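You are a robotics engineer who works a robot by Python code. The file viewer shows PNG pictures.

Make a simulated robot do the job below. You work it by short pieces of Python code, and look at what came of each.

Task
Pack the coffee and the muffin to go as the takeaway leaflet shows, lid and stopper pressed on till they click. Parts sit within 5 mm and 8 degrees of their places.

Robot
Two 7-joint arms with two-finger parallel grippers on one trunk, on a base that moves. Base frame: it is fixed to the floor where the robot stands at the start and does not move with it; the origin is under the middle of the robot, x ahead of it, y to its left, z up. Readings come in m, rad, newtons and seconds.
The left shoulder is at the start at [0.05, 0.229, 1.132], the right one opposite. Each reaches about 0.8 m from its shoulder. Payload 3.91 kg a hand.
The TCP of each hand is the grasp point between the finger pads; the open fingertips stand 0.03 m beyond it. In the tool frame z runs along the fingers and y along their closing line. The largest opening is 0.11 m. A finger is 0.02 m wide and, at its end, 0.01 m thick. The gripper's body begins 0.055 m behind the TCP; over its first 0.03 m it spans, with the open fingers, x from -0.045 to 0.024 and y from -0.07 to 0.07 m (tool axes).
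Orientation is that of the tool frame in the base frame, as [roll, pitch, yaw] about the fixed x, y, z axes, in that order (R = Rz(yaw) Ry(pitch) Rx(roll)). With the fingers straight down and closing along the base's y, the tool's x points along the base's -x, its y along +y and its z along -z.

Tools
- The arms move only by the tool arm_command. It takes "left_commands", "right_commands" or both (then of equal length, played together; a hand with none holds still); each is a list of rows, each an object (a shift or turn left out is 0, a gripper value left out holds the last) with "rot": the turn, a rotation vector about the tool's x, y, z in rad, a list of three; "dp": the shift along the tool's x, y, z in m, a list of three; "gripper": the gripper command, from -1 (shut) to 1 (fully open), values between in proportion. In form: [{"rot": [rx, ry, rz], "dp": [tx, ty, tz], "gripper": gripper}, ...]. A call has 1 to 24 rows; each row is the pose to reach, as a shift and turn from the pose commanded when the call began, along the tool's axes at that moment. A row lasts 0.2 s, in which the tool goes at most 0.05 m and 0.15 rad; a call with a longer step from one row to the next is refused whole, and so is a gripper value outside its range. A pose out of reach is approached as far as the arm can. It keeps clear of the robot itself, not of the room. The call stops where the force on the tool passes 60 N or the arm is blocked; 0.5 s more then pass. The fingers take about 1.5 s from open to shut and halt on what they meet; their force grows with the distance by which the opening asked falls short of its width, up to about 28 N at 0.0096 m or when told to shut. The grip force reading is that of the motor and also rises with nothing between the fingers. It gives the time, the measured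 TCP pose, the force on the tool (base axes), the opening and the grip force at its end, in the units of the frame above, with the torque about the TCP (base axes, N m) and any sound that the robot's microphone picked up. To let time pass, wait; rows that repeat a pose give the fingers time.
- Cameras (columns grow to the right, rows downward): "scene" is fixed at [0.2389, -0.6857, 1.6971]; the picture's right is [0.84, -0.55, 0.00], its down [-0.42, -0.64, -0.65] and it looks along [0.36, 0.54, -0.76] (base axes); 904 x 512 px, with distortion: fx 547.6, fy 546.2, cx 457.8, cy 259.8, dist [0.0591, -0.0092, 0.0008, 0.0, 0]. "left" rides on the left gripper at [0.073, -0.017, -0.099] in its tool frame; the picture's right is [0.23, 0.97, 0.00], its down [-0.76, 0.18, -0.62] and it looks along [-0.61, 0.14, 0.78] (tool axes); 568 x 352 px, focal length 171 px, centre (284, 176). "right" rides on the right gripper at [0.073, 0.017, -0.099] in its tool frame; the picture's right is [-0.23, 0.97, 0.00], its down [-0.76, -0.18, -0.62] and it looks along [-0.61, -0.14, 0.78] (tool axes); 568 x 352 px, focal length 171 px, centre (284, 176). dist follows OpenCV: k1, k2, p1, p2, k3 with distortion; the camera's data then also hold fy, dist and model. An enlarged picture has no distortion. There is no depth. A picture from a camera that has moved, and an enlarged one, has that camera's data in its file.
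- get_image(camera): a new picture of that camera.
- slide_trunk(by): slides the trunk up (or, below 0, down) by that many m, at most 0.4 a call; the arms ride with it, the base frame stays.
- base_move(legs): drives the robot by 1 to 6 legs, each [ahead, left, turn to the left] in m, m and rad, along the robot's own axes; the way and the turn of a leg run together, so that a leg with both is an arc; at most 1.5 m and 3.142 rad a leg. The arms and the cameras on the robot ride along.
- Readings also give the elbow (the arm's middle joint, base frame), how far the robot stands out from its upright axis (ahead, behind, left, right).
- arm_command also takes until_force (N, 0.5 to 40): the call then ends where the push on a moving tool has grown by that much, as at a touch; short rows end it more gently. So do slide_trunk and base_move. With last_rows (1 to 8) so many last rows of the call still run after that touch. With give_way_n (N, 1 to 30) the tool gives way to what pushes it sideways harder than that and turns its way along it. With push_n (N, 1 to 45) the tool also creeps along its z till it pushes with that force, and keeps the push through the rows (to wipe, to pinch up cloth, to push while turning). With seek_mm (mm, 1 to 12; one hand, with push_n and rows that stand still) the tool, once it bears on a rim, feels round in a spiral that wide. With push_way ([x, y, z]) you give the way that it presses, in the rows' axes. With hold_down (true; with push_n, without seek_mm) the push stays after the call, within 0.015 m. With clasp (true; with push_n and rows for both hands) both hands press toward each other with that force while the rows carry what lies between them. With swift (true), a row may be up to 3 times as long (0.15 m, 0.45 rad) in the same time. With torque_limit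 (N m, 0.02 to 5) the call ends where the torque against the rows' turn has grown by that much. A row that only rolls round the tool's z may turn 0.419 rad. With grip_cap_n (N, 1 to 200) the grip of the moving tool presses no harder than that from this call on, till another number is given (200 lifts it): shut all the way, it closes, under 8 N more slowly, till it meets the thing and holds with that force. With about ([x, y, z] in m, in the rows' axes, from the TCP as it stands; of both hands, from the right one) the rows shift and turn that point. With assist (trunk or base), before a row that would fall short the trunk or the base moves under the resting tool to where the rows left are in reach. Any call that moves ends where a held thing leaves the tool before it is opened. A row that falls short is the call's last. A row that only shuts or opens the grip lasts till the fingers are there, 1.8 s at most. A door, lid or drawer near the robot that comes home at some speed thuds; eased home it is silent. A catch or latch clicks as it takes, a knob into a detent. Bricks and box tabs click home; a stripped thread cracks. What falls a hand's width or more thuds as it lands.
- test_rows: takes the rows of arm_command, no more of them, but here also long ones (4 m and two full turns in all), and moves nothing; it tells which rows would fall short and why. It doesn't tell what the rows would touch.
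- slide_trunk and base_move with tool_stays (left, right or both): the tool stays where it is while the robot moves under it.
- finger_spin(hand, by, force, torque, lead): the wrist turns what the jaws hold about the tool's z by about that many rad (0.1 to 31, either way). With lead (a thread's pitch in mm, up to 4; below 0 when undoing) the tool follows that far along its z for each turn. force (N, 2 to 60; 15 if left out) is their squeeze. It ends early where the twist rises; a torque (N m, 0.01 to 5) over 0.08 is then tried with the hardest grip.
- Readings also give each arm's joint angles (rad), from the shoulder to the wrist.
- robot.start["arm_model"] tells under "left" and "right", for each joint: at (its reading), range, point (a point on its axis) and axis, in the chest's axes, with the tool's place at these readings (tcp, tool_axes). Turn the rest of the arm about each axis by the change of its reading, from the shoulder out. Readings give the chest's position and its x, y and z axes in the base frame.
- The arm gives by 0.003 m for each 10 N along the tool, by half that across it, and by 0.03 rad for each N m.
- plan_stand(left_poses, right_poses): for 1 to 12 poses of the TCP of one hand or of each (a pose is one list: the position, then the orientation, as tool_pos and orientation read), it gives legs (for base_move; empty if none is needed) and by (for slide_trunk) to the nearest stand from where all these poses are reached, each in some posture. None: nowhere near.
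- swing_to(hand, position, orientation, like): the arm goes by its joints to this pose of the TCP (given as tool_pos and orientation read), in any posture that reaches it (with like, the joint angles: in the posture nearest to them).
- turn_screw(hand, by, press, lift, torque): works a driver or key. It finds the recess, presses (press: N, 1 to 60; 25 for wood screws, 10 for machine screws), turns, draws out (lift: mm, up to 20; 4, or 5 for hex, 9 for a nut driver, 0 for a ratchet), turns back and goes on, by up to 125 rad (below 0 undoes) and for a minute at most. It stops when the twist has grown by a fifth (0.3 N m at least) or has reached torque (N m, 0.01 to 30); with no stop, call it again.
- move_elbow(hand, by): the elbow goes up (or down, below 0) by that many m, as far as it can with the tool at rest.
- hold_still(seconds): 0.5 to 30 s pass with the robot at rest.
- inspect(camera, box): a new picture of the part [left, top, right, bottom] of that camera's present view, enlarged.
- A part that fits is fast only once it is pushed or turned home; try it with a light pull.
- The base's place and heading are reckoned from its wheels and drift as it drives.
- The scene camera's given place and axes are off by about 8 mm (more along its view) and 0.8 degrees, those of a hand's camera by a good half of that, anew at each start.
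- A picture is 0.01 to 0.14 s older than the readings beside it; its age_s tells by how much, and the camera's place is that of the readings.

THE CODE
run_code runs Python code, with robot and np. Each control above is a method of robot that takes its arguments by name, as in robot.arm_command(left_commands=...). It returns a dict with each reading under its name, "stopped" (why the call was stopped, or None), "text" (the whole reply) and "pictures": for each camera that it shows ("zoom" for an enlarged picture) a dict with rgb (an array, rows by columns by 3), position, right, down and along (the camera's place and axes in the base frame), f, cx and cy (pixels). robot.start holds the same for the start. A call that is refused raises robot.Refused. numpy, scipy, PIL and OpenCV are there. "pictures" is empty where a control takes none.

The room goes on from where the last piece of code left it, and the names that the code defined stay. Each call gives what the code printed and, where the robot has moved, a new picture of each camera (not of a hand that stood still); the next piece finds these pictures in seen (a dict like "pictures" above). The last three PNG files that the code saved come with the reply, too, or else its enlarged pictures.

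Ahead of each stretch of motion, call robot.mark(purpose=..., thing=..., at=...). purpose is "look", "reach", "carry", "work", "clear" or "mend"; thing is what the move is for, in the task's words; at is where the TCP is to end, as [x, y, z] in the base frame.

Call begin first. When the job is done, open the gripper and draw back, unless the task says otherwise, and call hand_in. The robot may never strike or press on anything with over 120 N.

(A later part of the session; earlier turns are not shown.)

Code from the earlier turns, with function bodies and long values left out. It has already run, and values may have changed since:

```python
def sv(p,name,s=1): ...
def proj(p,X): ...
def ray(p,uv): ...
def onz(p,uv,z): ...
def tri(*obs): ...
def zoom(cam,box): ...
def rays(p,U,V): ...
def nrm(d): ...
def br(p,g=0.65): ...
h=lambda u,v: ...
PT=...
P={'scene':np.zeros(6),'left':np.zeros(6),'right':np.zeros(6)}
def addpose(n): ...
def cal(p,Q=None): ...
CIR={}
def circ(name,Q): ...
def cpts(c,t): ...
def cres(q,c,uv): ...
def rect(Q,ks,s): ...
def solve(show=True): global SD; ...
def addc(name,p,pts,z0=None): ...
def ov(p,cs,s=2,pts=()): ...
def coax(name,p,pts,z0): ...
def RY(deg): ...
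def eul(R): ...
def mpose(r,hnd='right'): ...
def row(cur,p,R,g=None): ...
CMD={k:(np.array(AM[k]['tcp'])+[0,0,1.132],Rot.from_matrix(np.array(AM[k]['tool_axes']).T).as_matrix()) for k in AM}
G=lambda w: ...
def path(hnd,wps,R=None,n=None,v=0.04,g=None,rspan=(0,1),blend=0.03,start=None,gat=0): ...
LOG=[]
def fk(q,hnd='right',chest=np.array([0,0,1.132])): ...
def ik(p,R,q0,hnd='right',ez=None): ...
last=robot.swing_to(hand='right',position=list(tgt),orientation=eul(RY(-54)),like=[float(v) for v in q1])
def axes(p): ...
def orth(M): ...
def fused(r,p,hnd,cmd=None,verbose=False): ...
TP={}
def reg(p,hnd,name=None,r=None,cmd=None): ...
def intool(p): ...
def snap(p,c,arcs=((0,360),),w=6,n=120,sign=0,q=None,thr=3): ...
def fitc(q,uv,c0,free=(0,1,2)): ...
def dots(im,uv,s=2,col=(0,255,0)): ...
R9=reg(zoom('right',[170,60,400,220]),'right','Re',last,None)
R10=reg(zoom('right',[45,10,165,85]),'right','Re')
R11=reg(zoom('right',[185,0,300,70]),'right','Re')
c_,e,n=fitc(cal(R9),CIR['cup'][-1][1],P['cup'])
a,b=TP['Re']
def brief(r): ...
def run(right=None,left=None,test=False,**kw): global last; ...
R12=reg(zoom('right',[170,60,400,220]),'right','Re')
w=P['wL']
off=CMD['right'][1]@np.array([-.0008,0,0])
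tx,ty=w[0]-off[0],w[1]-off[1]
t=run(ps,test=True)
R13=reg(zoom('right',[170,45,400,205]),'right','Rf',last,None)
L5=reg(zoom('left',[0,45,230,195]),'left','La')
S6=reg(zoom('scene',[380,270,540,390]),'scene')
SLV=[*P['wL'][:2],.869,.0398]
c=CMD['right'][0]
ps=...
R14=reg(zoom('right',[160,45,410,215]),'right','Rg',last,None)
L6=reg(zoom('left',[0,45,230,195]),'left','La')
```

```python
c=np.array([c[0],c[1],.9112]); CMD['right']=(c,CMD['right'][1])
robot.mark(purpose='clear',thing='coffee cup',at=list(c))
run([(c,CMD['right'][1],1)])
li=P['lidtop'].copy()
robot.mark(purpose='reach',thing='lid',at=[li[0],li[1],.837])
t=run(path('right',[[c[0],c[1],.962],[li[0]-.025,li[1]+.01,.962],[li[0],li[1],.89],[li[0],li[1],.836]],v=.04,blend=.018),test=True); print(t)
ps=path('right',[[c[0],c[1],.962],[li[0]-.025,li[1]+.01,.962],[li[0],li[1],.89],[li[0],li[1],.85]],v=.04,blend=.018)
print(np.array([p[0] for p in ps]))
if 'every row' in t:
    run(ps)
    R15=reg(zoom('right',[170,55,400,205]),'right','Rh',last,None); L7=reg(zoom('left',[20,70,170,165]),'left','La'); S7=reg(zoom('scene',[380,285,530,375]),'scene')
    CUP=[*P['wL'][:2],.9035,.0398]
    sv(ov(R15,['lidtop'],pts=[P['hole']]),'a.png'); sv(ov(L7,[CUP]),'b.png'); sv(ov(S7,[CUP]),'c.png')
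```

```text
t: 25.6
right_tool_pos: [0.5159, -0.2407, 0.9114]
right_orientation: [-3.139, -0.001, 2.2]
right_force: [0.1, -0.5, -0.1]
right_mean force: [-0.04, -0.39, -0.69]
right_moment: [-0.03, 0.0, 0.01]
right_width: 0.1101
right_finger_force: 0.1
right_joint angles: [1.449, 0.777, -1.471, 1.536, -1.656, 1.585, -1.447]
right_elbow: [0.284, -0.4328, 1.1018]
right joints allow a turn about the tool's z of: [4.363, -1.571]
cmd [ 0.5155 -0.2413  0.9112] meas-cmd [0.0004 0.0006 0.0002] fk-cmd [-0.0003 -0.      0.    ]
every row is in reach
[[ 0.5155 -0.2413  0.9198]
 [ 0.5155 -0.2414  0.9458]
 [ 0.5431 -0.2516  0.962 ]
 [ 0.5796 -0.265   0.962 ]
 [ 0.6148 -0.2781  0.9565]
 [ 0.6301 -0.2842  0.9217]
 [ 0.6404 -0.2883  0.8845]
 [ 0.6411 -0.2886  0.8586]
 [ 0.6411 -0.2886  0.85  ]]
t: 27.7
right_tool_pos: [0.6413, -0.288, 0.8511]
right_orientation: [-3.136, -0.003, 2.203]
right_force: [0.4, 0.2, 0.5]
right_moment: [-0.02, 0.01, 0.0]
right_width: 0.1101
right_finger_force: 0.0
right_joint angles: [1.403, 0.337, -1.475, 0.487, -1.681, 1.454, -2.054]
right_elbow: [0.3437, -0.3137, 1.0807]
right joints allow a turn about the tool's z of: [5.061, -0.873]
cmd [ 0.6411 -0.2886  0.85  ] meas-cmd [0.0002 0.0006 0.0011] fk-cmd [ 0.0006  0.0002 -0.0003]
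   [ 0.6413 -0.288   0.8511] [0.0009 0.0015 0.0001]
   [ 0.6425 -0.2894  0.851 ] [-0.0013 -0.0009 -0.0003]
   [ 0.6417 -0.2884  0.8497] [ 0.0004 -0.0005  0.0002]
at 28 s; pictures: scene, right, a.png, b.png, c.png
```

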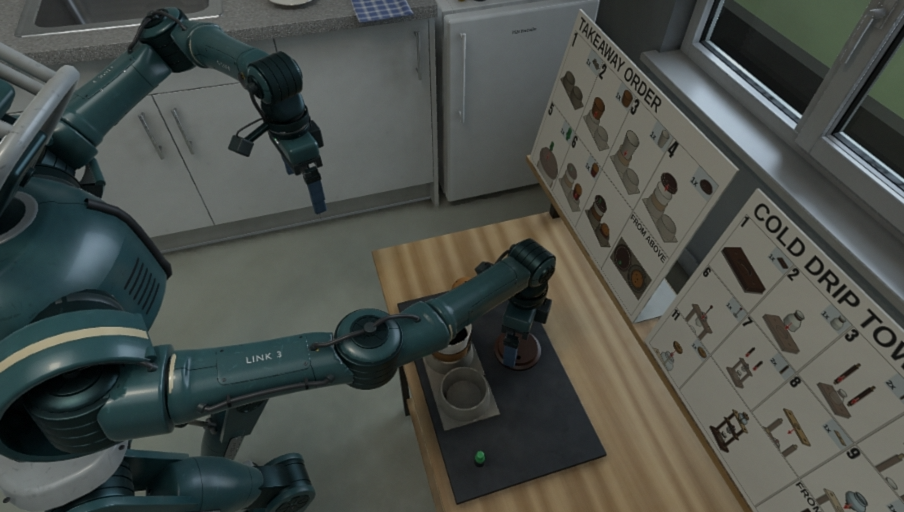

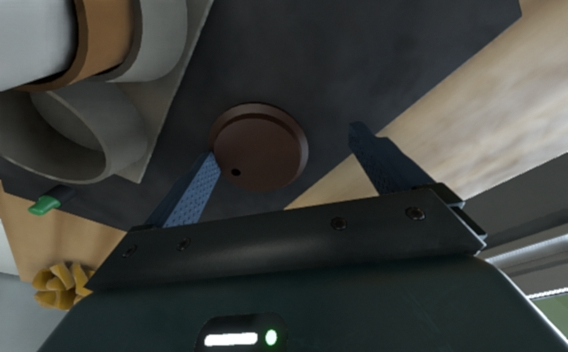

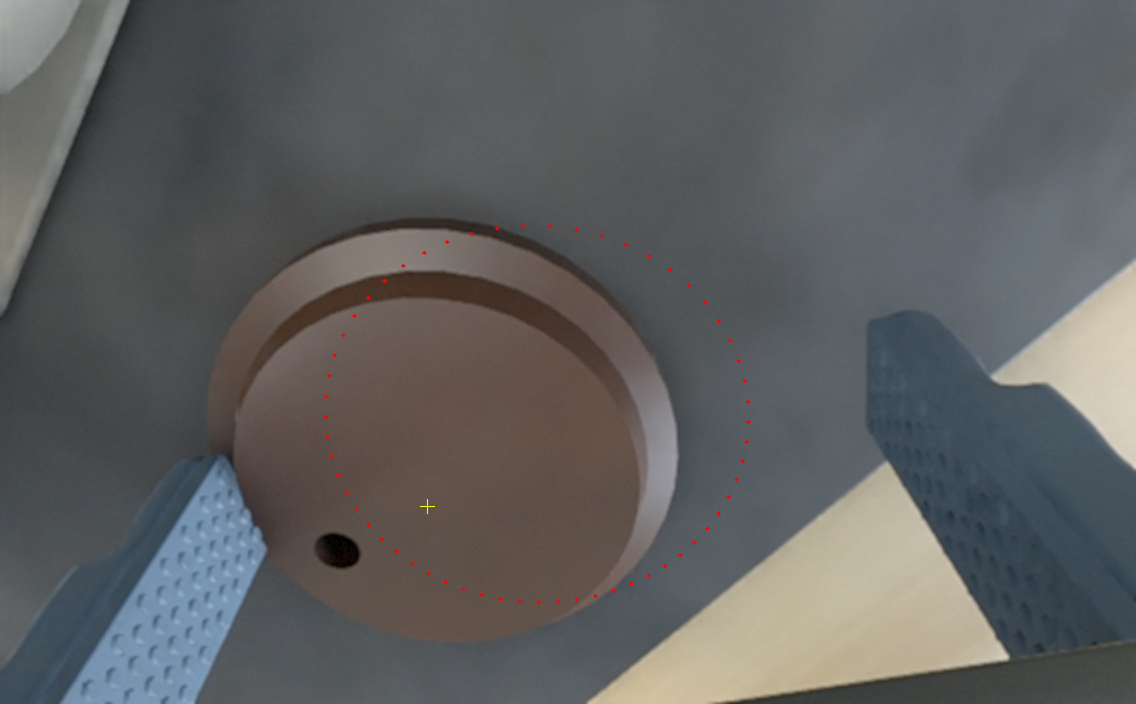

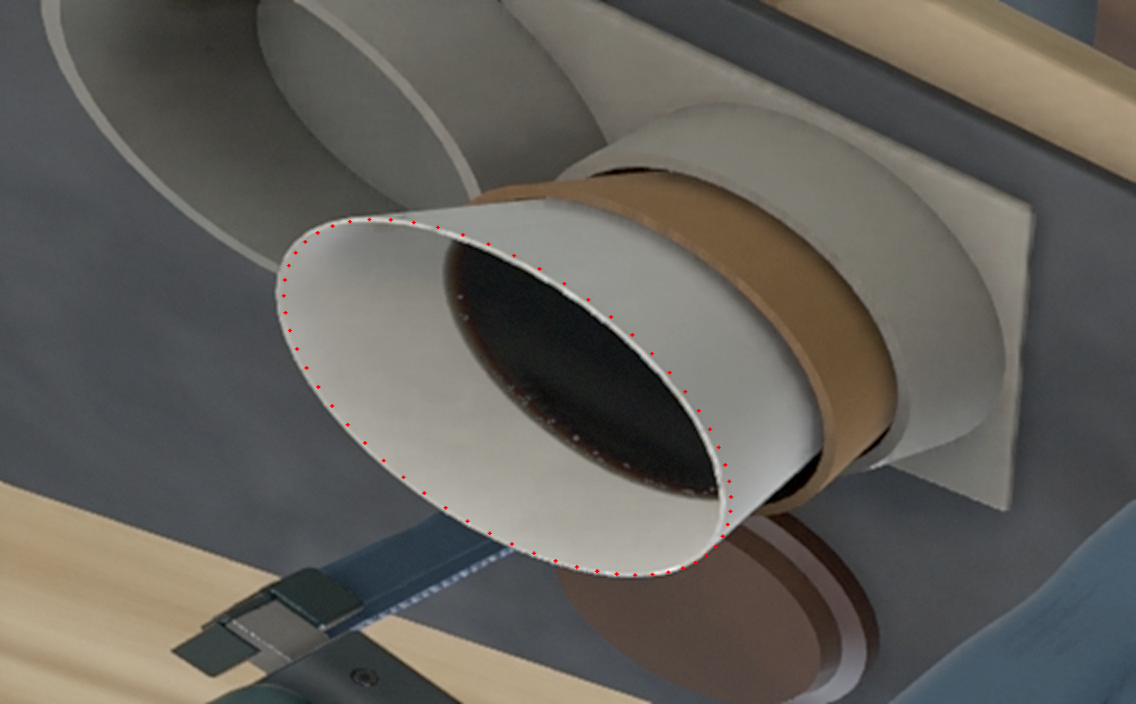

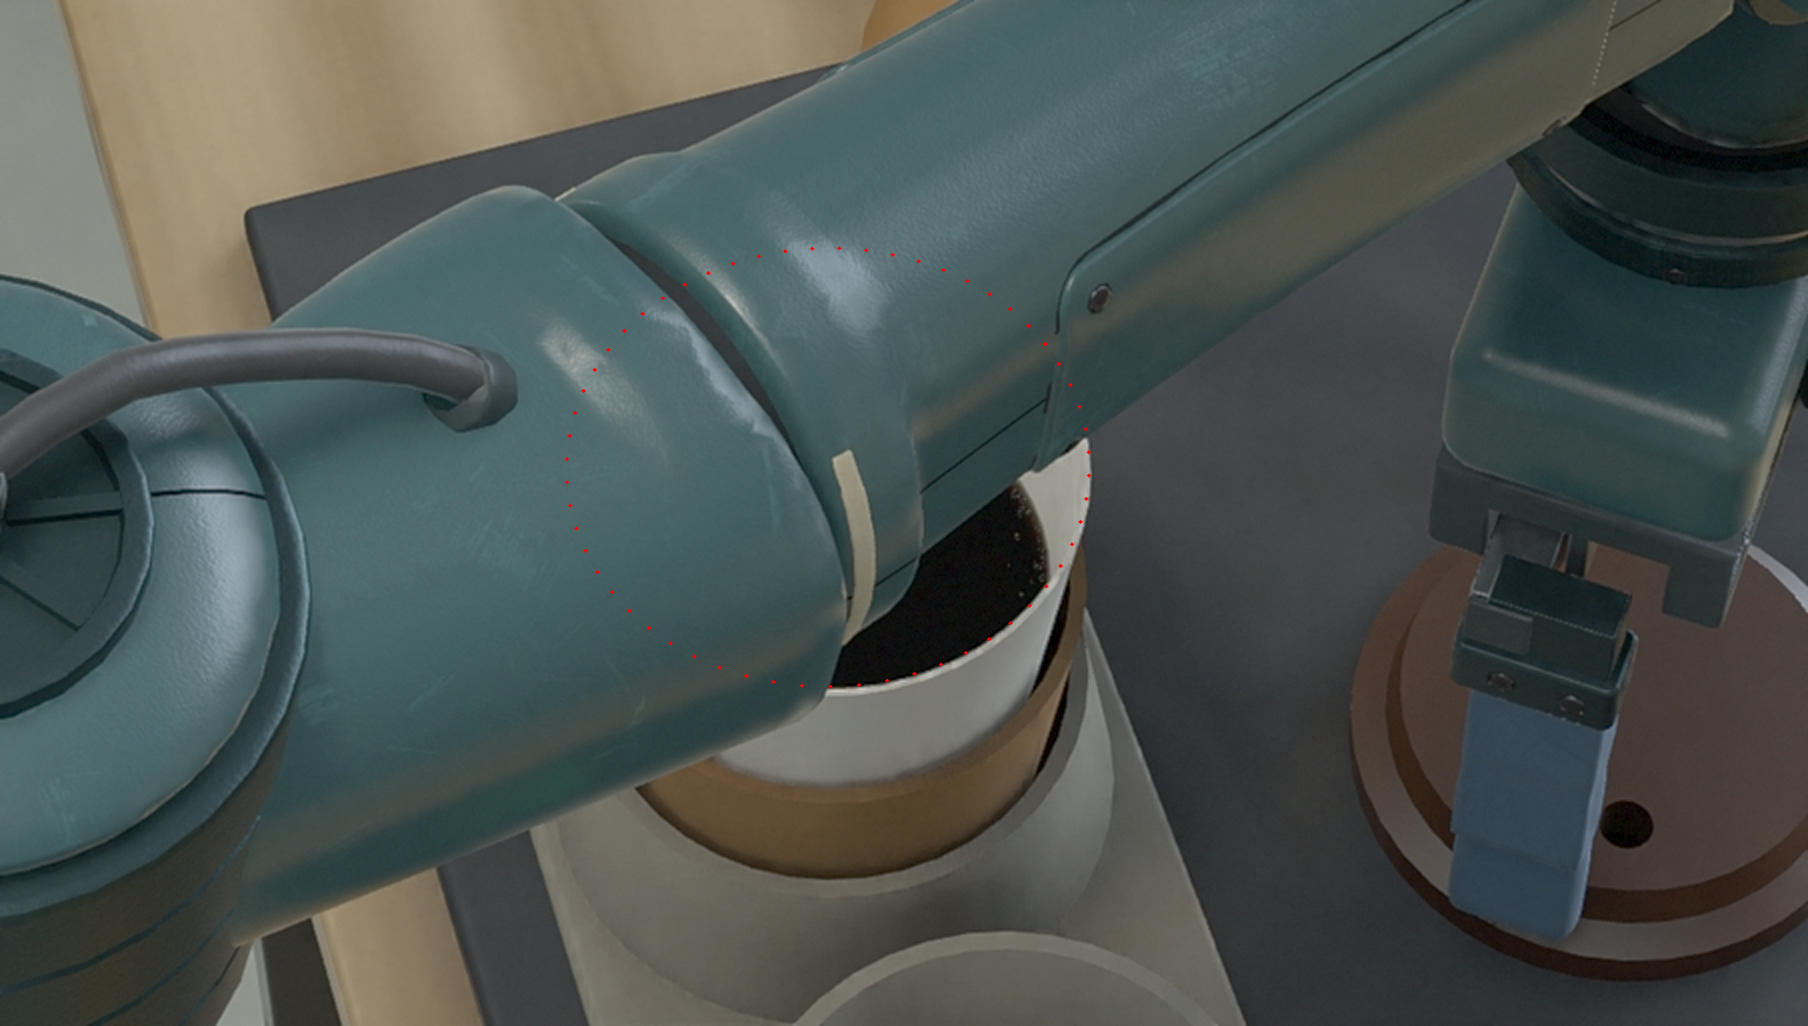

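```python
R16=reg(zoom('right',[170,70,350,200]),'right','Rh'); S8=reg(zoom('scene',[450,305,600,390]),'scene'); S9=reg(zoom('scene',[385,260,625,510]),'scene')
uv=np.array([(234,440),(420,297),(639,475),(460,641),(560,343),(300,330)])/2
c1,e,n=fitc(cal(R15),uv,P['lidtop']); print(c1,e); hl=onz(cal(R15),h(337,551),c1[2]); print(hl,np.degrees(np.arctan2(*(hl-c1[:3])[1::-1])))
c2,e,n=fitc(cal(R15),uv,P['lidtop'],(0,1)); print(c2,e)
print('scene hole',onz(cal(S7),h(1626,824),P['hole'][2]))
sv(ov(R16,[c2],pts=[hl]),'a.png'); sv(ov(S8,[c2],pts=[hl]),'b.png'); sv(ov(S9,['wR'],pts=[P[k] for k in ('stop','matA','matD','cNR','cFR')]),'c.png')
```

```text
[ 0.6288 -0.3051  0.823   0.036 ] 0.14
[ 0.6149 -0.3249  0.823 ] -124.93892754136887
[ 0.6288 -0.3053  0.8226  0.036 ] 0.11
scene hole [ 0.6146 -0.3248  0.823 ]
at 28 s; pictures: a.png, b.png, c.png
```

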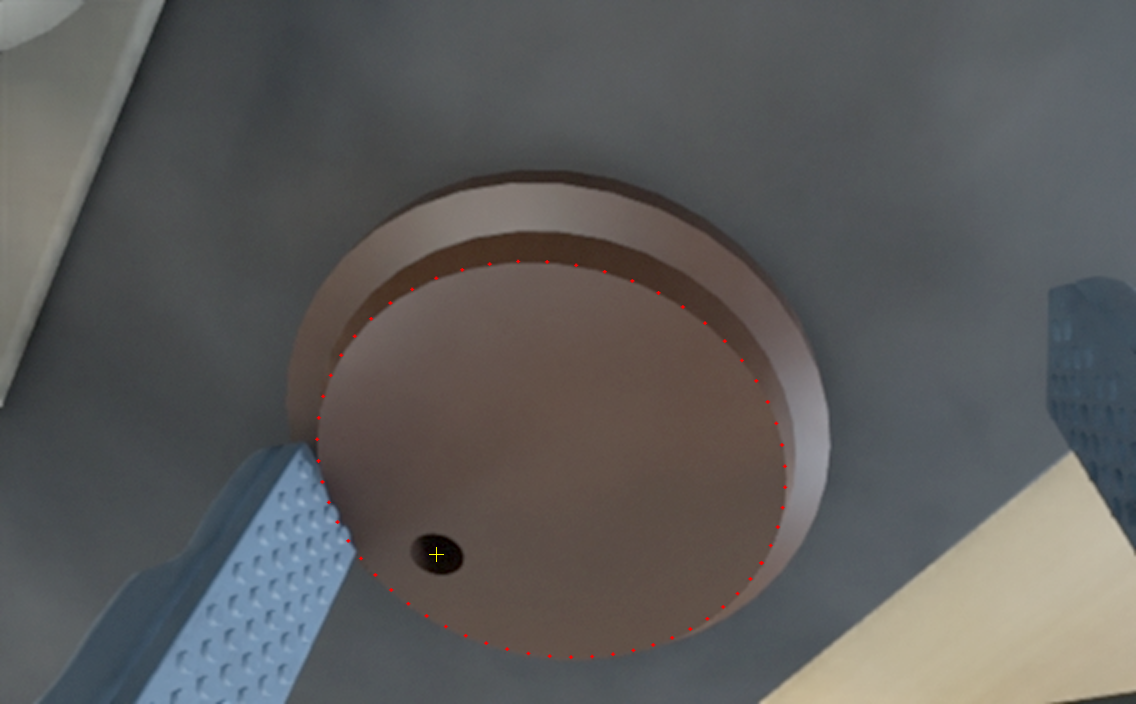

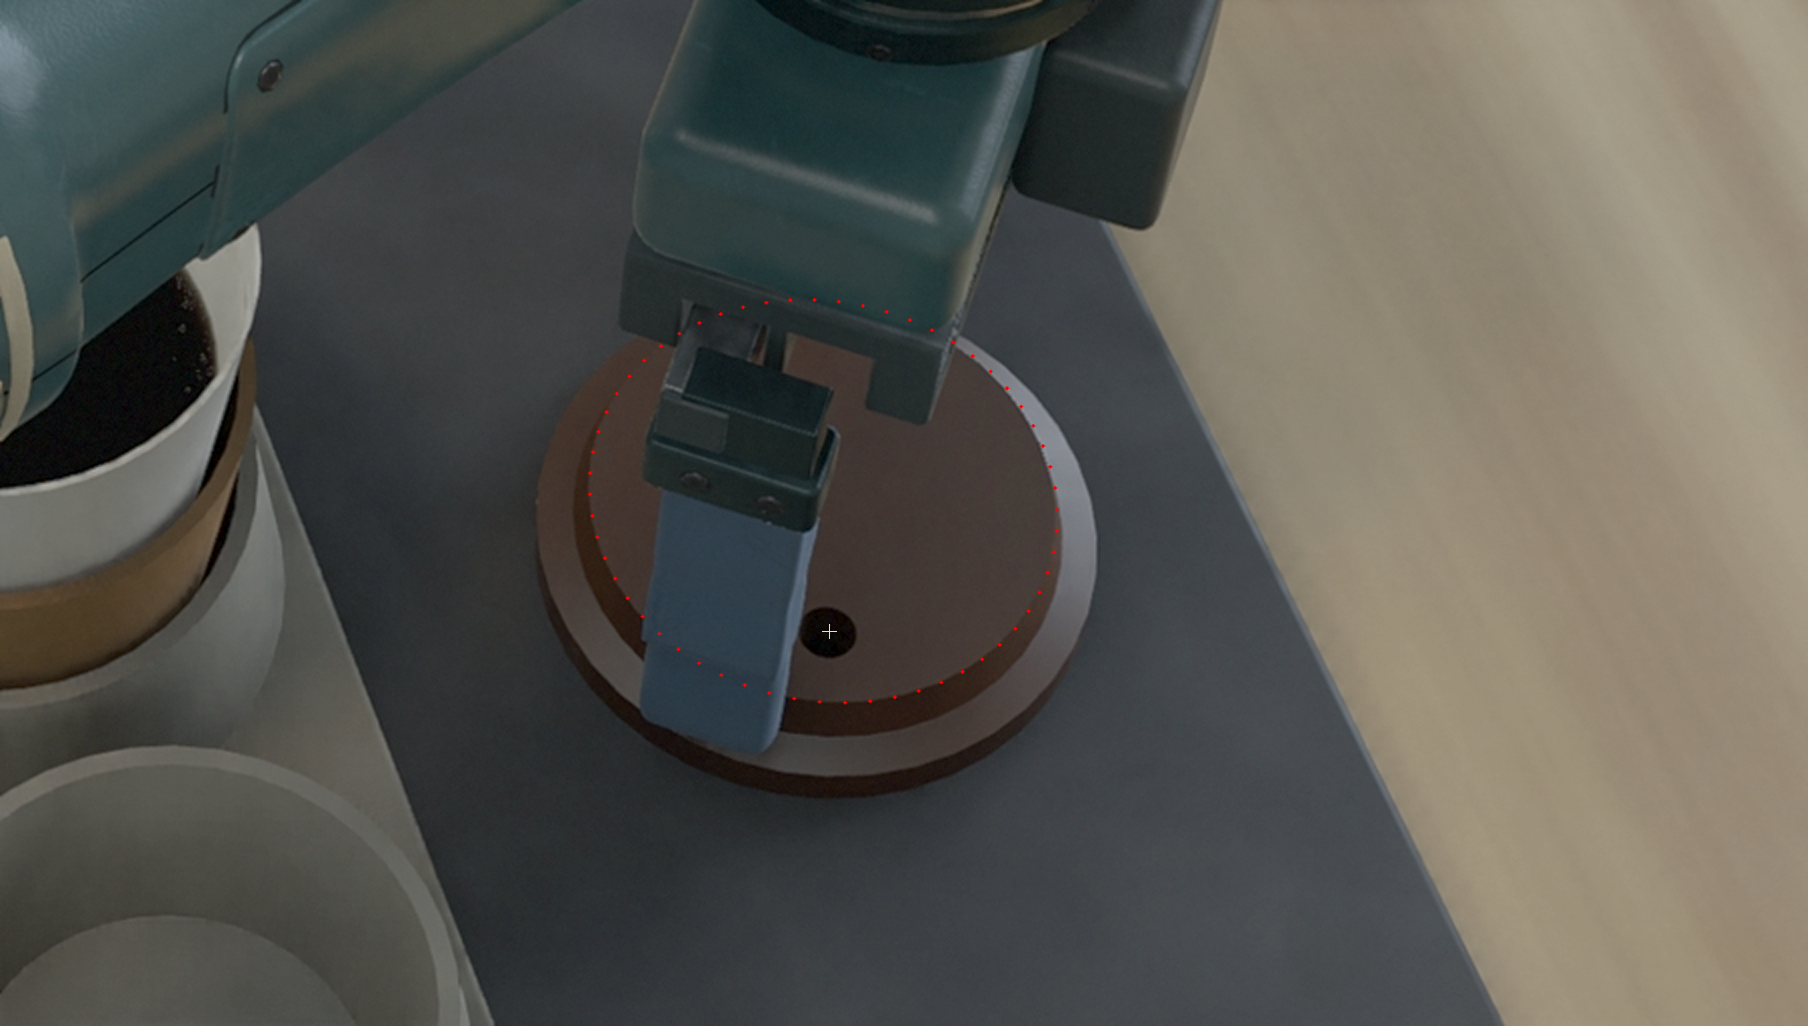

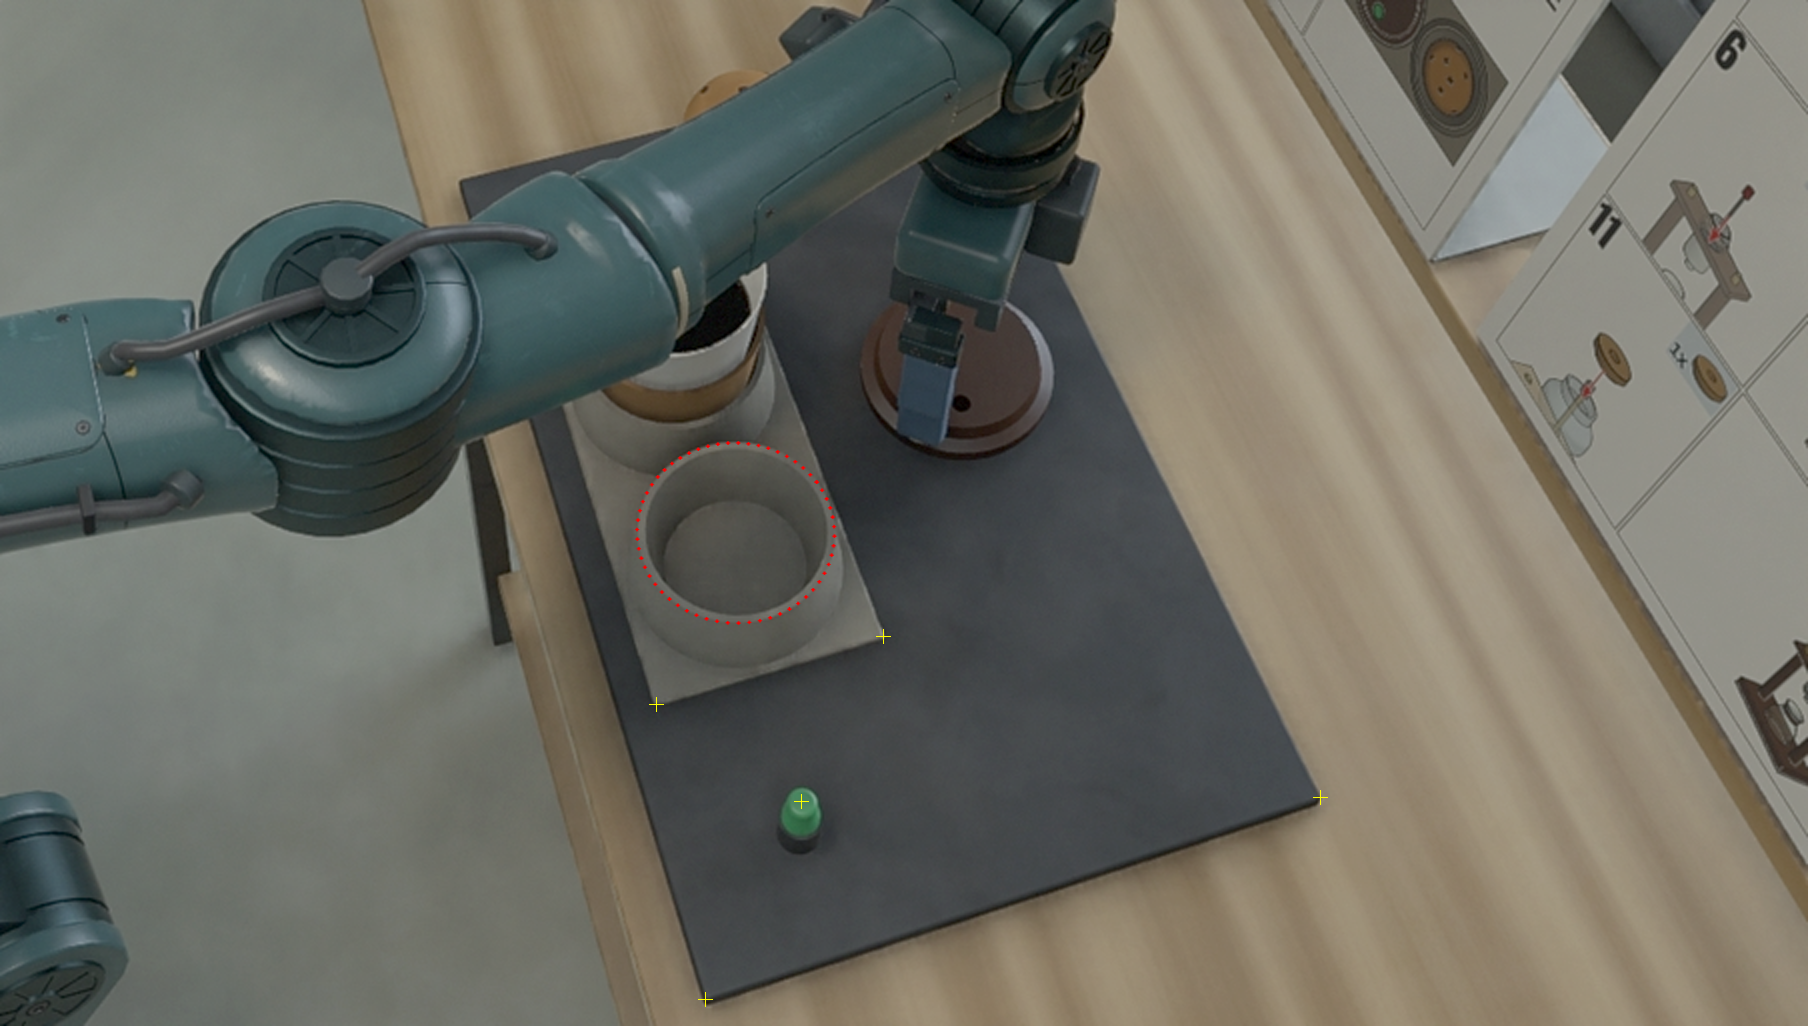

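```python
R_=CMD['right'][1]
robot.mark(purpose='reach',thing='lid',at=[.6284,-.3052,.8368])
run([(np.array([.636,-.2955,.851]),R_,None),(np.array([.6295,-.304,.847]),R_,None),(np.array([.6284,-.3052,.840]),R_,None),(np.array([.6284,-.3052,.8368]),R_,None)])
R17=reg(zoom('right',[190,75,380,205]),'right','Ri',last,CMD['right'])
uv=snap(R17,c1,w=7); c3,e,n=fitc(cal(R17),uv,c1); a,b=TP['Ri']; d=b.T@(c3[:3]-a); print(c3,e,n,'in tool',d)
if np.abs(d[:2]).max()<.002 and e<.5 and abs(d[2]-.014)<.002:
    run([(CMD['right'][0],R_,-1)],grip_cap_n=20)
    R18=reg(zoom('right',[190,75,380,205]),'right','Rj',last,CMD['right']); sv(ov(R18,[c3]),'b.png')
sv(dots(ov(R17,[c3]),uv),'a.png')
```

```text
t: 28.8
right_tool_pos: [0.629, -0.3041, 0.8463]
right_orientation: [-3.128, 0.005, 2.202]
right_force: [4.2, -0.1, 13.2]
right_moment: [-0.45, 0.52, 0.08]
right_width: 0.1094
right_finger_force: 0.1
right_joint angles: [1.388, 0.431, -1.48, 0.621, -1.688, 1.452, -2.011]
right_elbow: [0.3362, -0.3416, 1.0769]
right joints allow a turn about the tool's z of: [4.887, -0.873]
cmd [ 0.6284 -0.3052  0.8368] meas-cmd [0.0006 0.0011 0.0095] fk-cmd [ 0.0017 -0.0007  0.0095]
   [ 0.629  -0.3041  0.8463] [-0.0031  0.0027  0.0008]
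   [ 0.6292 -0.3044  0.847 ] [-0.0043  0.0019  0.0012]
   [ 0.6301 -0.3059  0.8463] [-0.0014  0.0008  0.0001]
   [ 0.6284 -0.3052  0.8368] [ 0.0089 -0.0054 -0.0021]
[ 0.6277 -0.3067  0.8217  0.036 ] 2.78 29 in tool [-0.0005 -0.0021  0.0224]
at 29 s; pictures: scene, right, a.png
```

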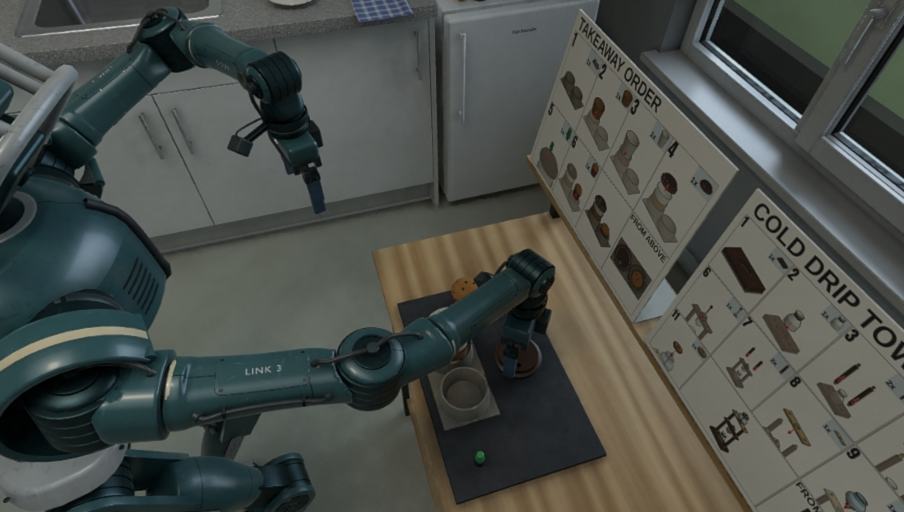

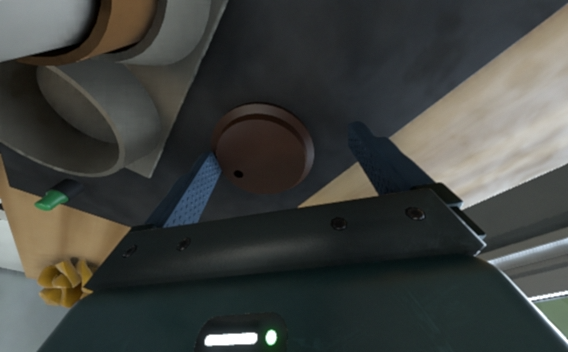

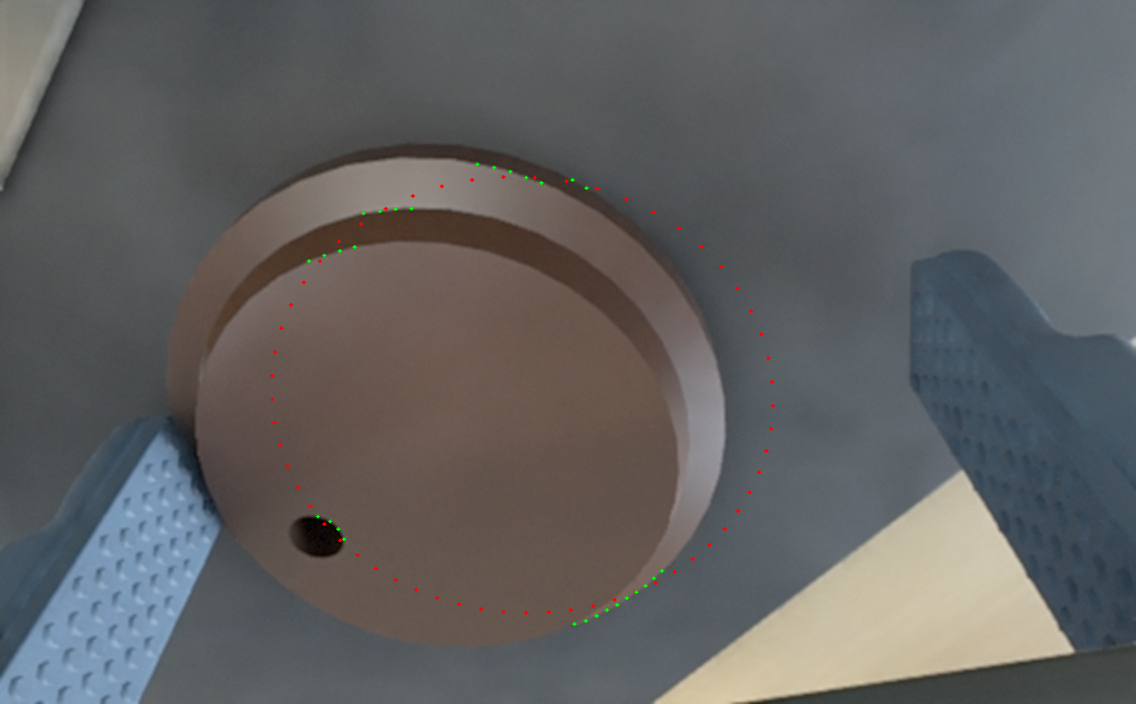

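```python
del TP['Ri']
R17=reg(zoom('right',[190,75,380,205]),'right','Ri',last,None)
S8=reg(zoom('scene',[450,315,600,400]),'scene'); S9=reg(zoom('scene',[385,260,625,510]),'scene'); L8=reg(zoom('left',[20,70,200,185]),'left','La')
uv=np.array([(196,410),(410,241),(679,465),(465,647),(590,300),(310,261)])/2
c4,e,n=fitc(cal(R17),uv,P['lidtop']); print(c4,e); hl=onz(cal(R17),h(317,537),c4[2]); print(hl,np.degrees(np.arctan2(*(hl-c4[:3])[1::-1])))
a,b=TP['Ri']; print(b.T@(c4[:3]-a)); print(last['text'])
sv(ov(L8,[c4,CUP],pts=[hl]),'a.png'); sv(ov(S8,[c4],pts=[hl]),'b.png'); sv(ov(S9,['wR','lidtop',c1],pts=[P[k] for k in ('stop','matA','matD','cNR','cFR','ch0','ch1','ch3')]),'c.png')
```

```text
[ 0.629  -0.3041  0.8463] [-0.0002  0.0009  0.0001]
   [ 0.6292 -0.3044  0.847 ] [-0.0014  0.0001  0.0005]
   [ 0.6301 -0.3059  0.8463] [ 0.0016 -0.001  -0.0006]
[ 0.6192 -0.3189  0.8246  0.036 ] 0.32
[ 0.6053 -0.3378  0.8246] -126.56660088659028
[-0.0053 -0.0163  0.0222]
t: 28.8
left_tool_pos: [0.41, 0.0596, 1.0702]
left_orientation: [-3.14, 0.002, -3.141]
left_force: [0.1, -0.1, 0.0]
left_moment: [0.05, 0.02, 0.03]
left_width: 0.1101
left_finger_force: 0.0
left_joint angles: [1.855, 0.44, -1.489, 1.759, -1.276, 1.719, -1.791]
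left_elbow: [0.3283, 0.3434, 1.209]
right_tool_pos: [0.629, -0.3041, 0.8463]
right_orientation: [-3.128, 0.005, 2.202]
right_force: [4.2, -0.1, 13.2]
right_moment: [-0.45, 0.52, 0.08]
right_width: 0.1094
right_finger_force: 0.1
right_joint angles: [1.388, 0.431, -1.48, 0.621, -1.688, 1.452, -2.011]
right_elbow: [0.3362, -0.3416, 1.0769]
right joints allow a turn about the tool's z of: [4.887, -0.873]
trunk travel left (down, up): [-0.347, 0.156]
robot x, y, heading: [0.001, -0.003, -0.001]
stands out: [0.692, 0.295, 0.401, 0.396]
chest position: [-0.0006, 0.0006, 1.1273]
chest axes: [[1.0, 0.0001, 0.001], [-0.0001, 1.0, -0.0007], [-0.001, 0.0007, 1.0]]
at 29 s; pictures: a.png, b.png, c.png
```

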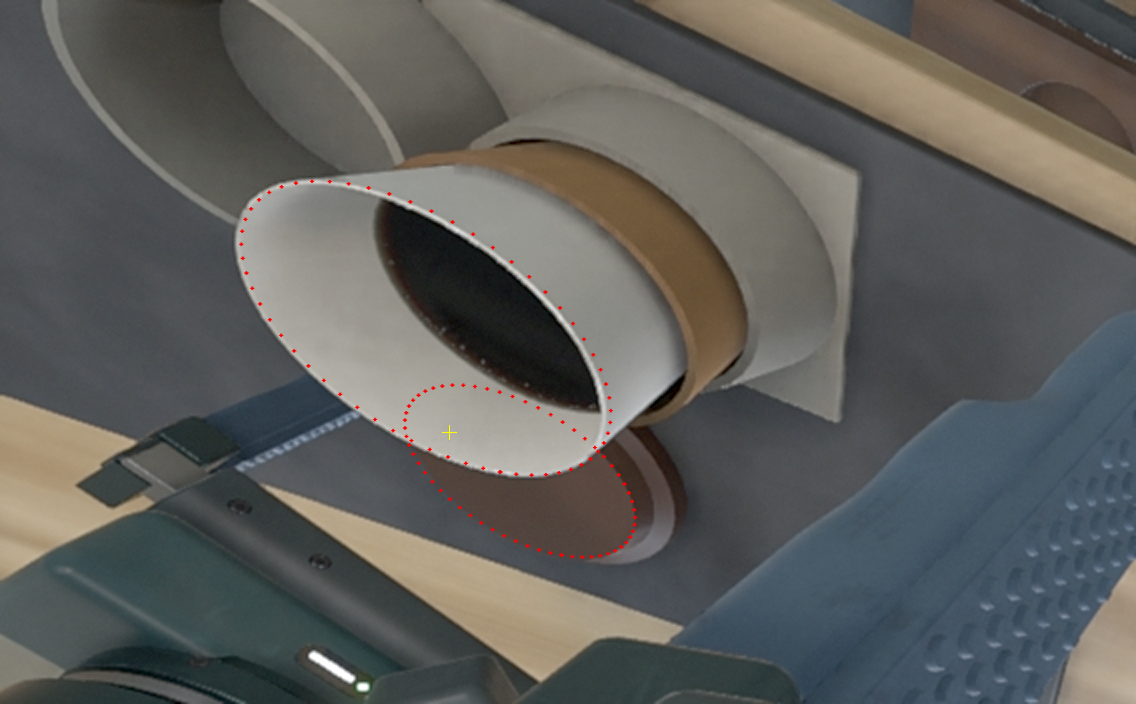

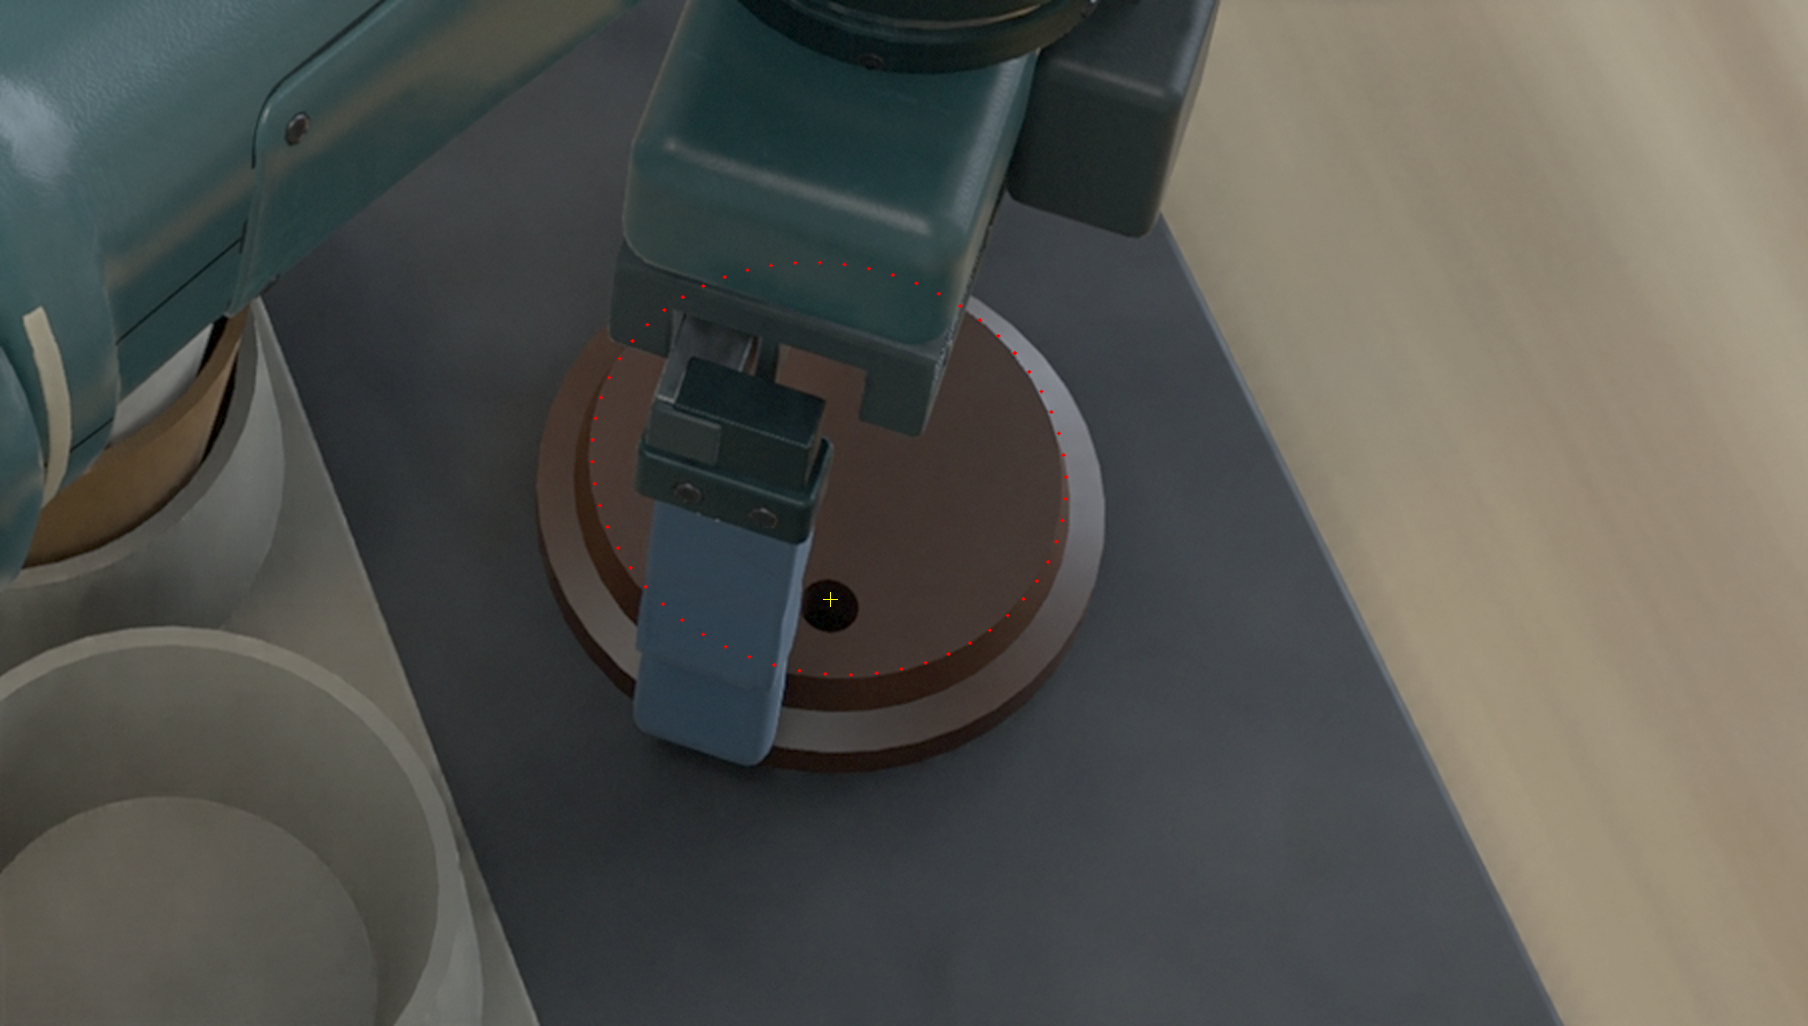

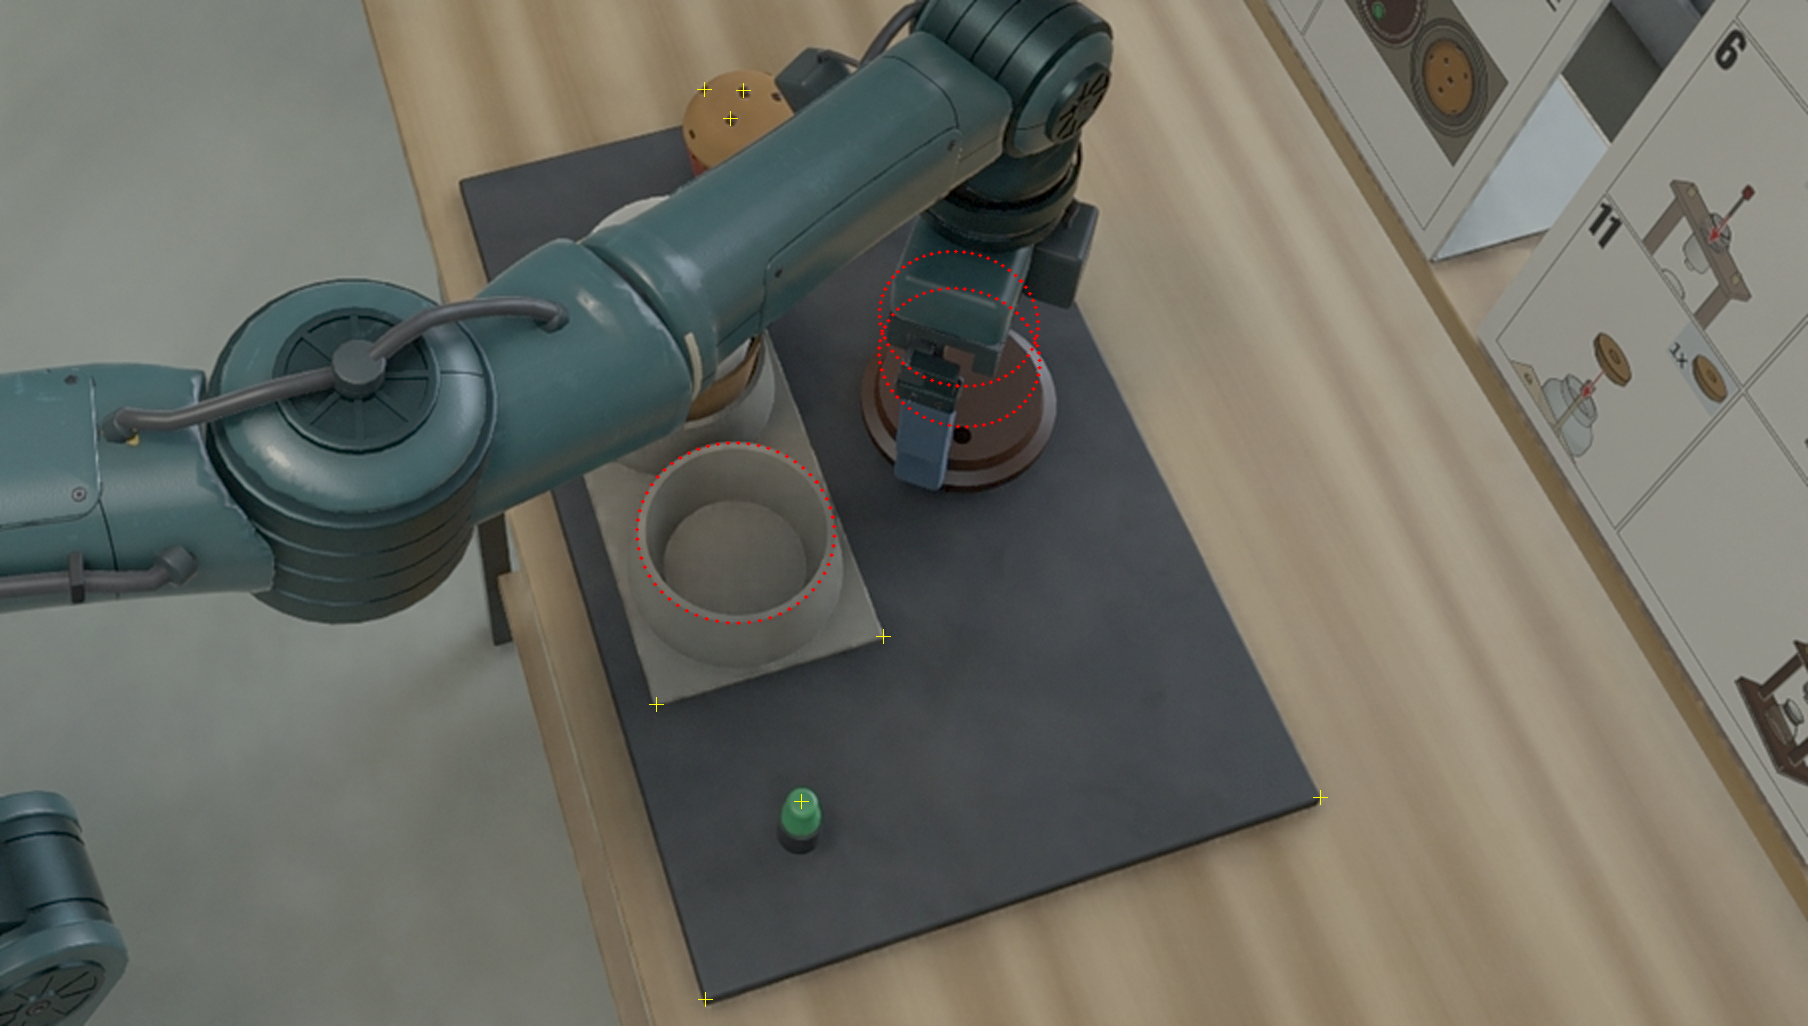

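```python
robot.mark(purpose='mend',thing='lid',at=[.619,-.319,.866])
run([(np.array([.6284,-.3052,.850]),R_,None),(np.array([.626,-.309,.862]),R_,None),(np.array([.619,-.319,.866]),R_,None)])
R19=reg(zoom('right',[160,60,400,210]),'right','Rk',last,None); S10=reg(zoom('scene',[450,320,600,405]),'scene')
sv(ov(R19,[c4],pts=[hl]),'a.png'); sv(ov(S10,[c4],pts=[hl]),'b.png')
```

```text
t: 29.8
right_tool_pos: [0.6191, -0.3191, 0.8677]
right_orientation: [-3.139, 0.0, 2.2]
right_force: [-0.5, -1.1, 0.7]
right_moment: [0.01, -0.02, -0.01]
right_width: 0.1099
right_finger_force: 0.1
right_joint angles: [1.414, 0.529, -1.473, 0.763, -1.679, 1.487, -1.969]
right_elbow: [0.3264, -0.3669, 1.085]
right joints allow a turn about the tool's z of: [4.887, -1.047]
cmd [ 0.619 -0.319  0.866] meas-cmd [ 0.0001 -0.0001  0.0017] fk-cmd [ 0.0008 -0.0002  0.0012]
   [ 0.6191 -0.3191  0.8677] [ 0.0003 -0.0002 -0.0005]
   [ 0.6192 -0.3194  0.8667] [-0.0004  0.0015  0.0001]
   [ 0.6198 -0.3192  0.8672] [ 0.0001 -0.0013  0.0004]
at 30 s; pictures: scene, right, a.png, b.png
```

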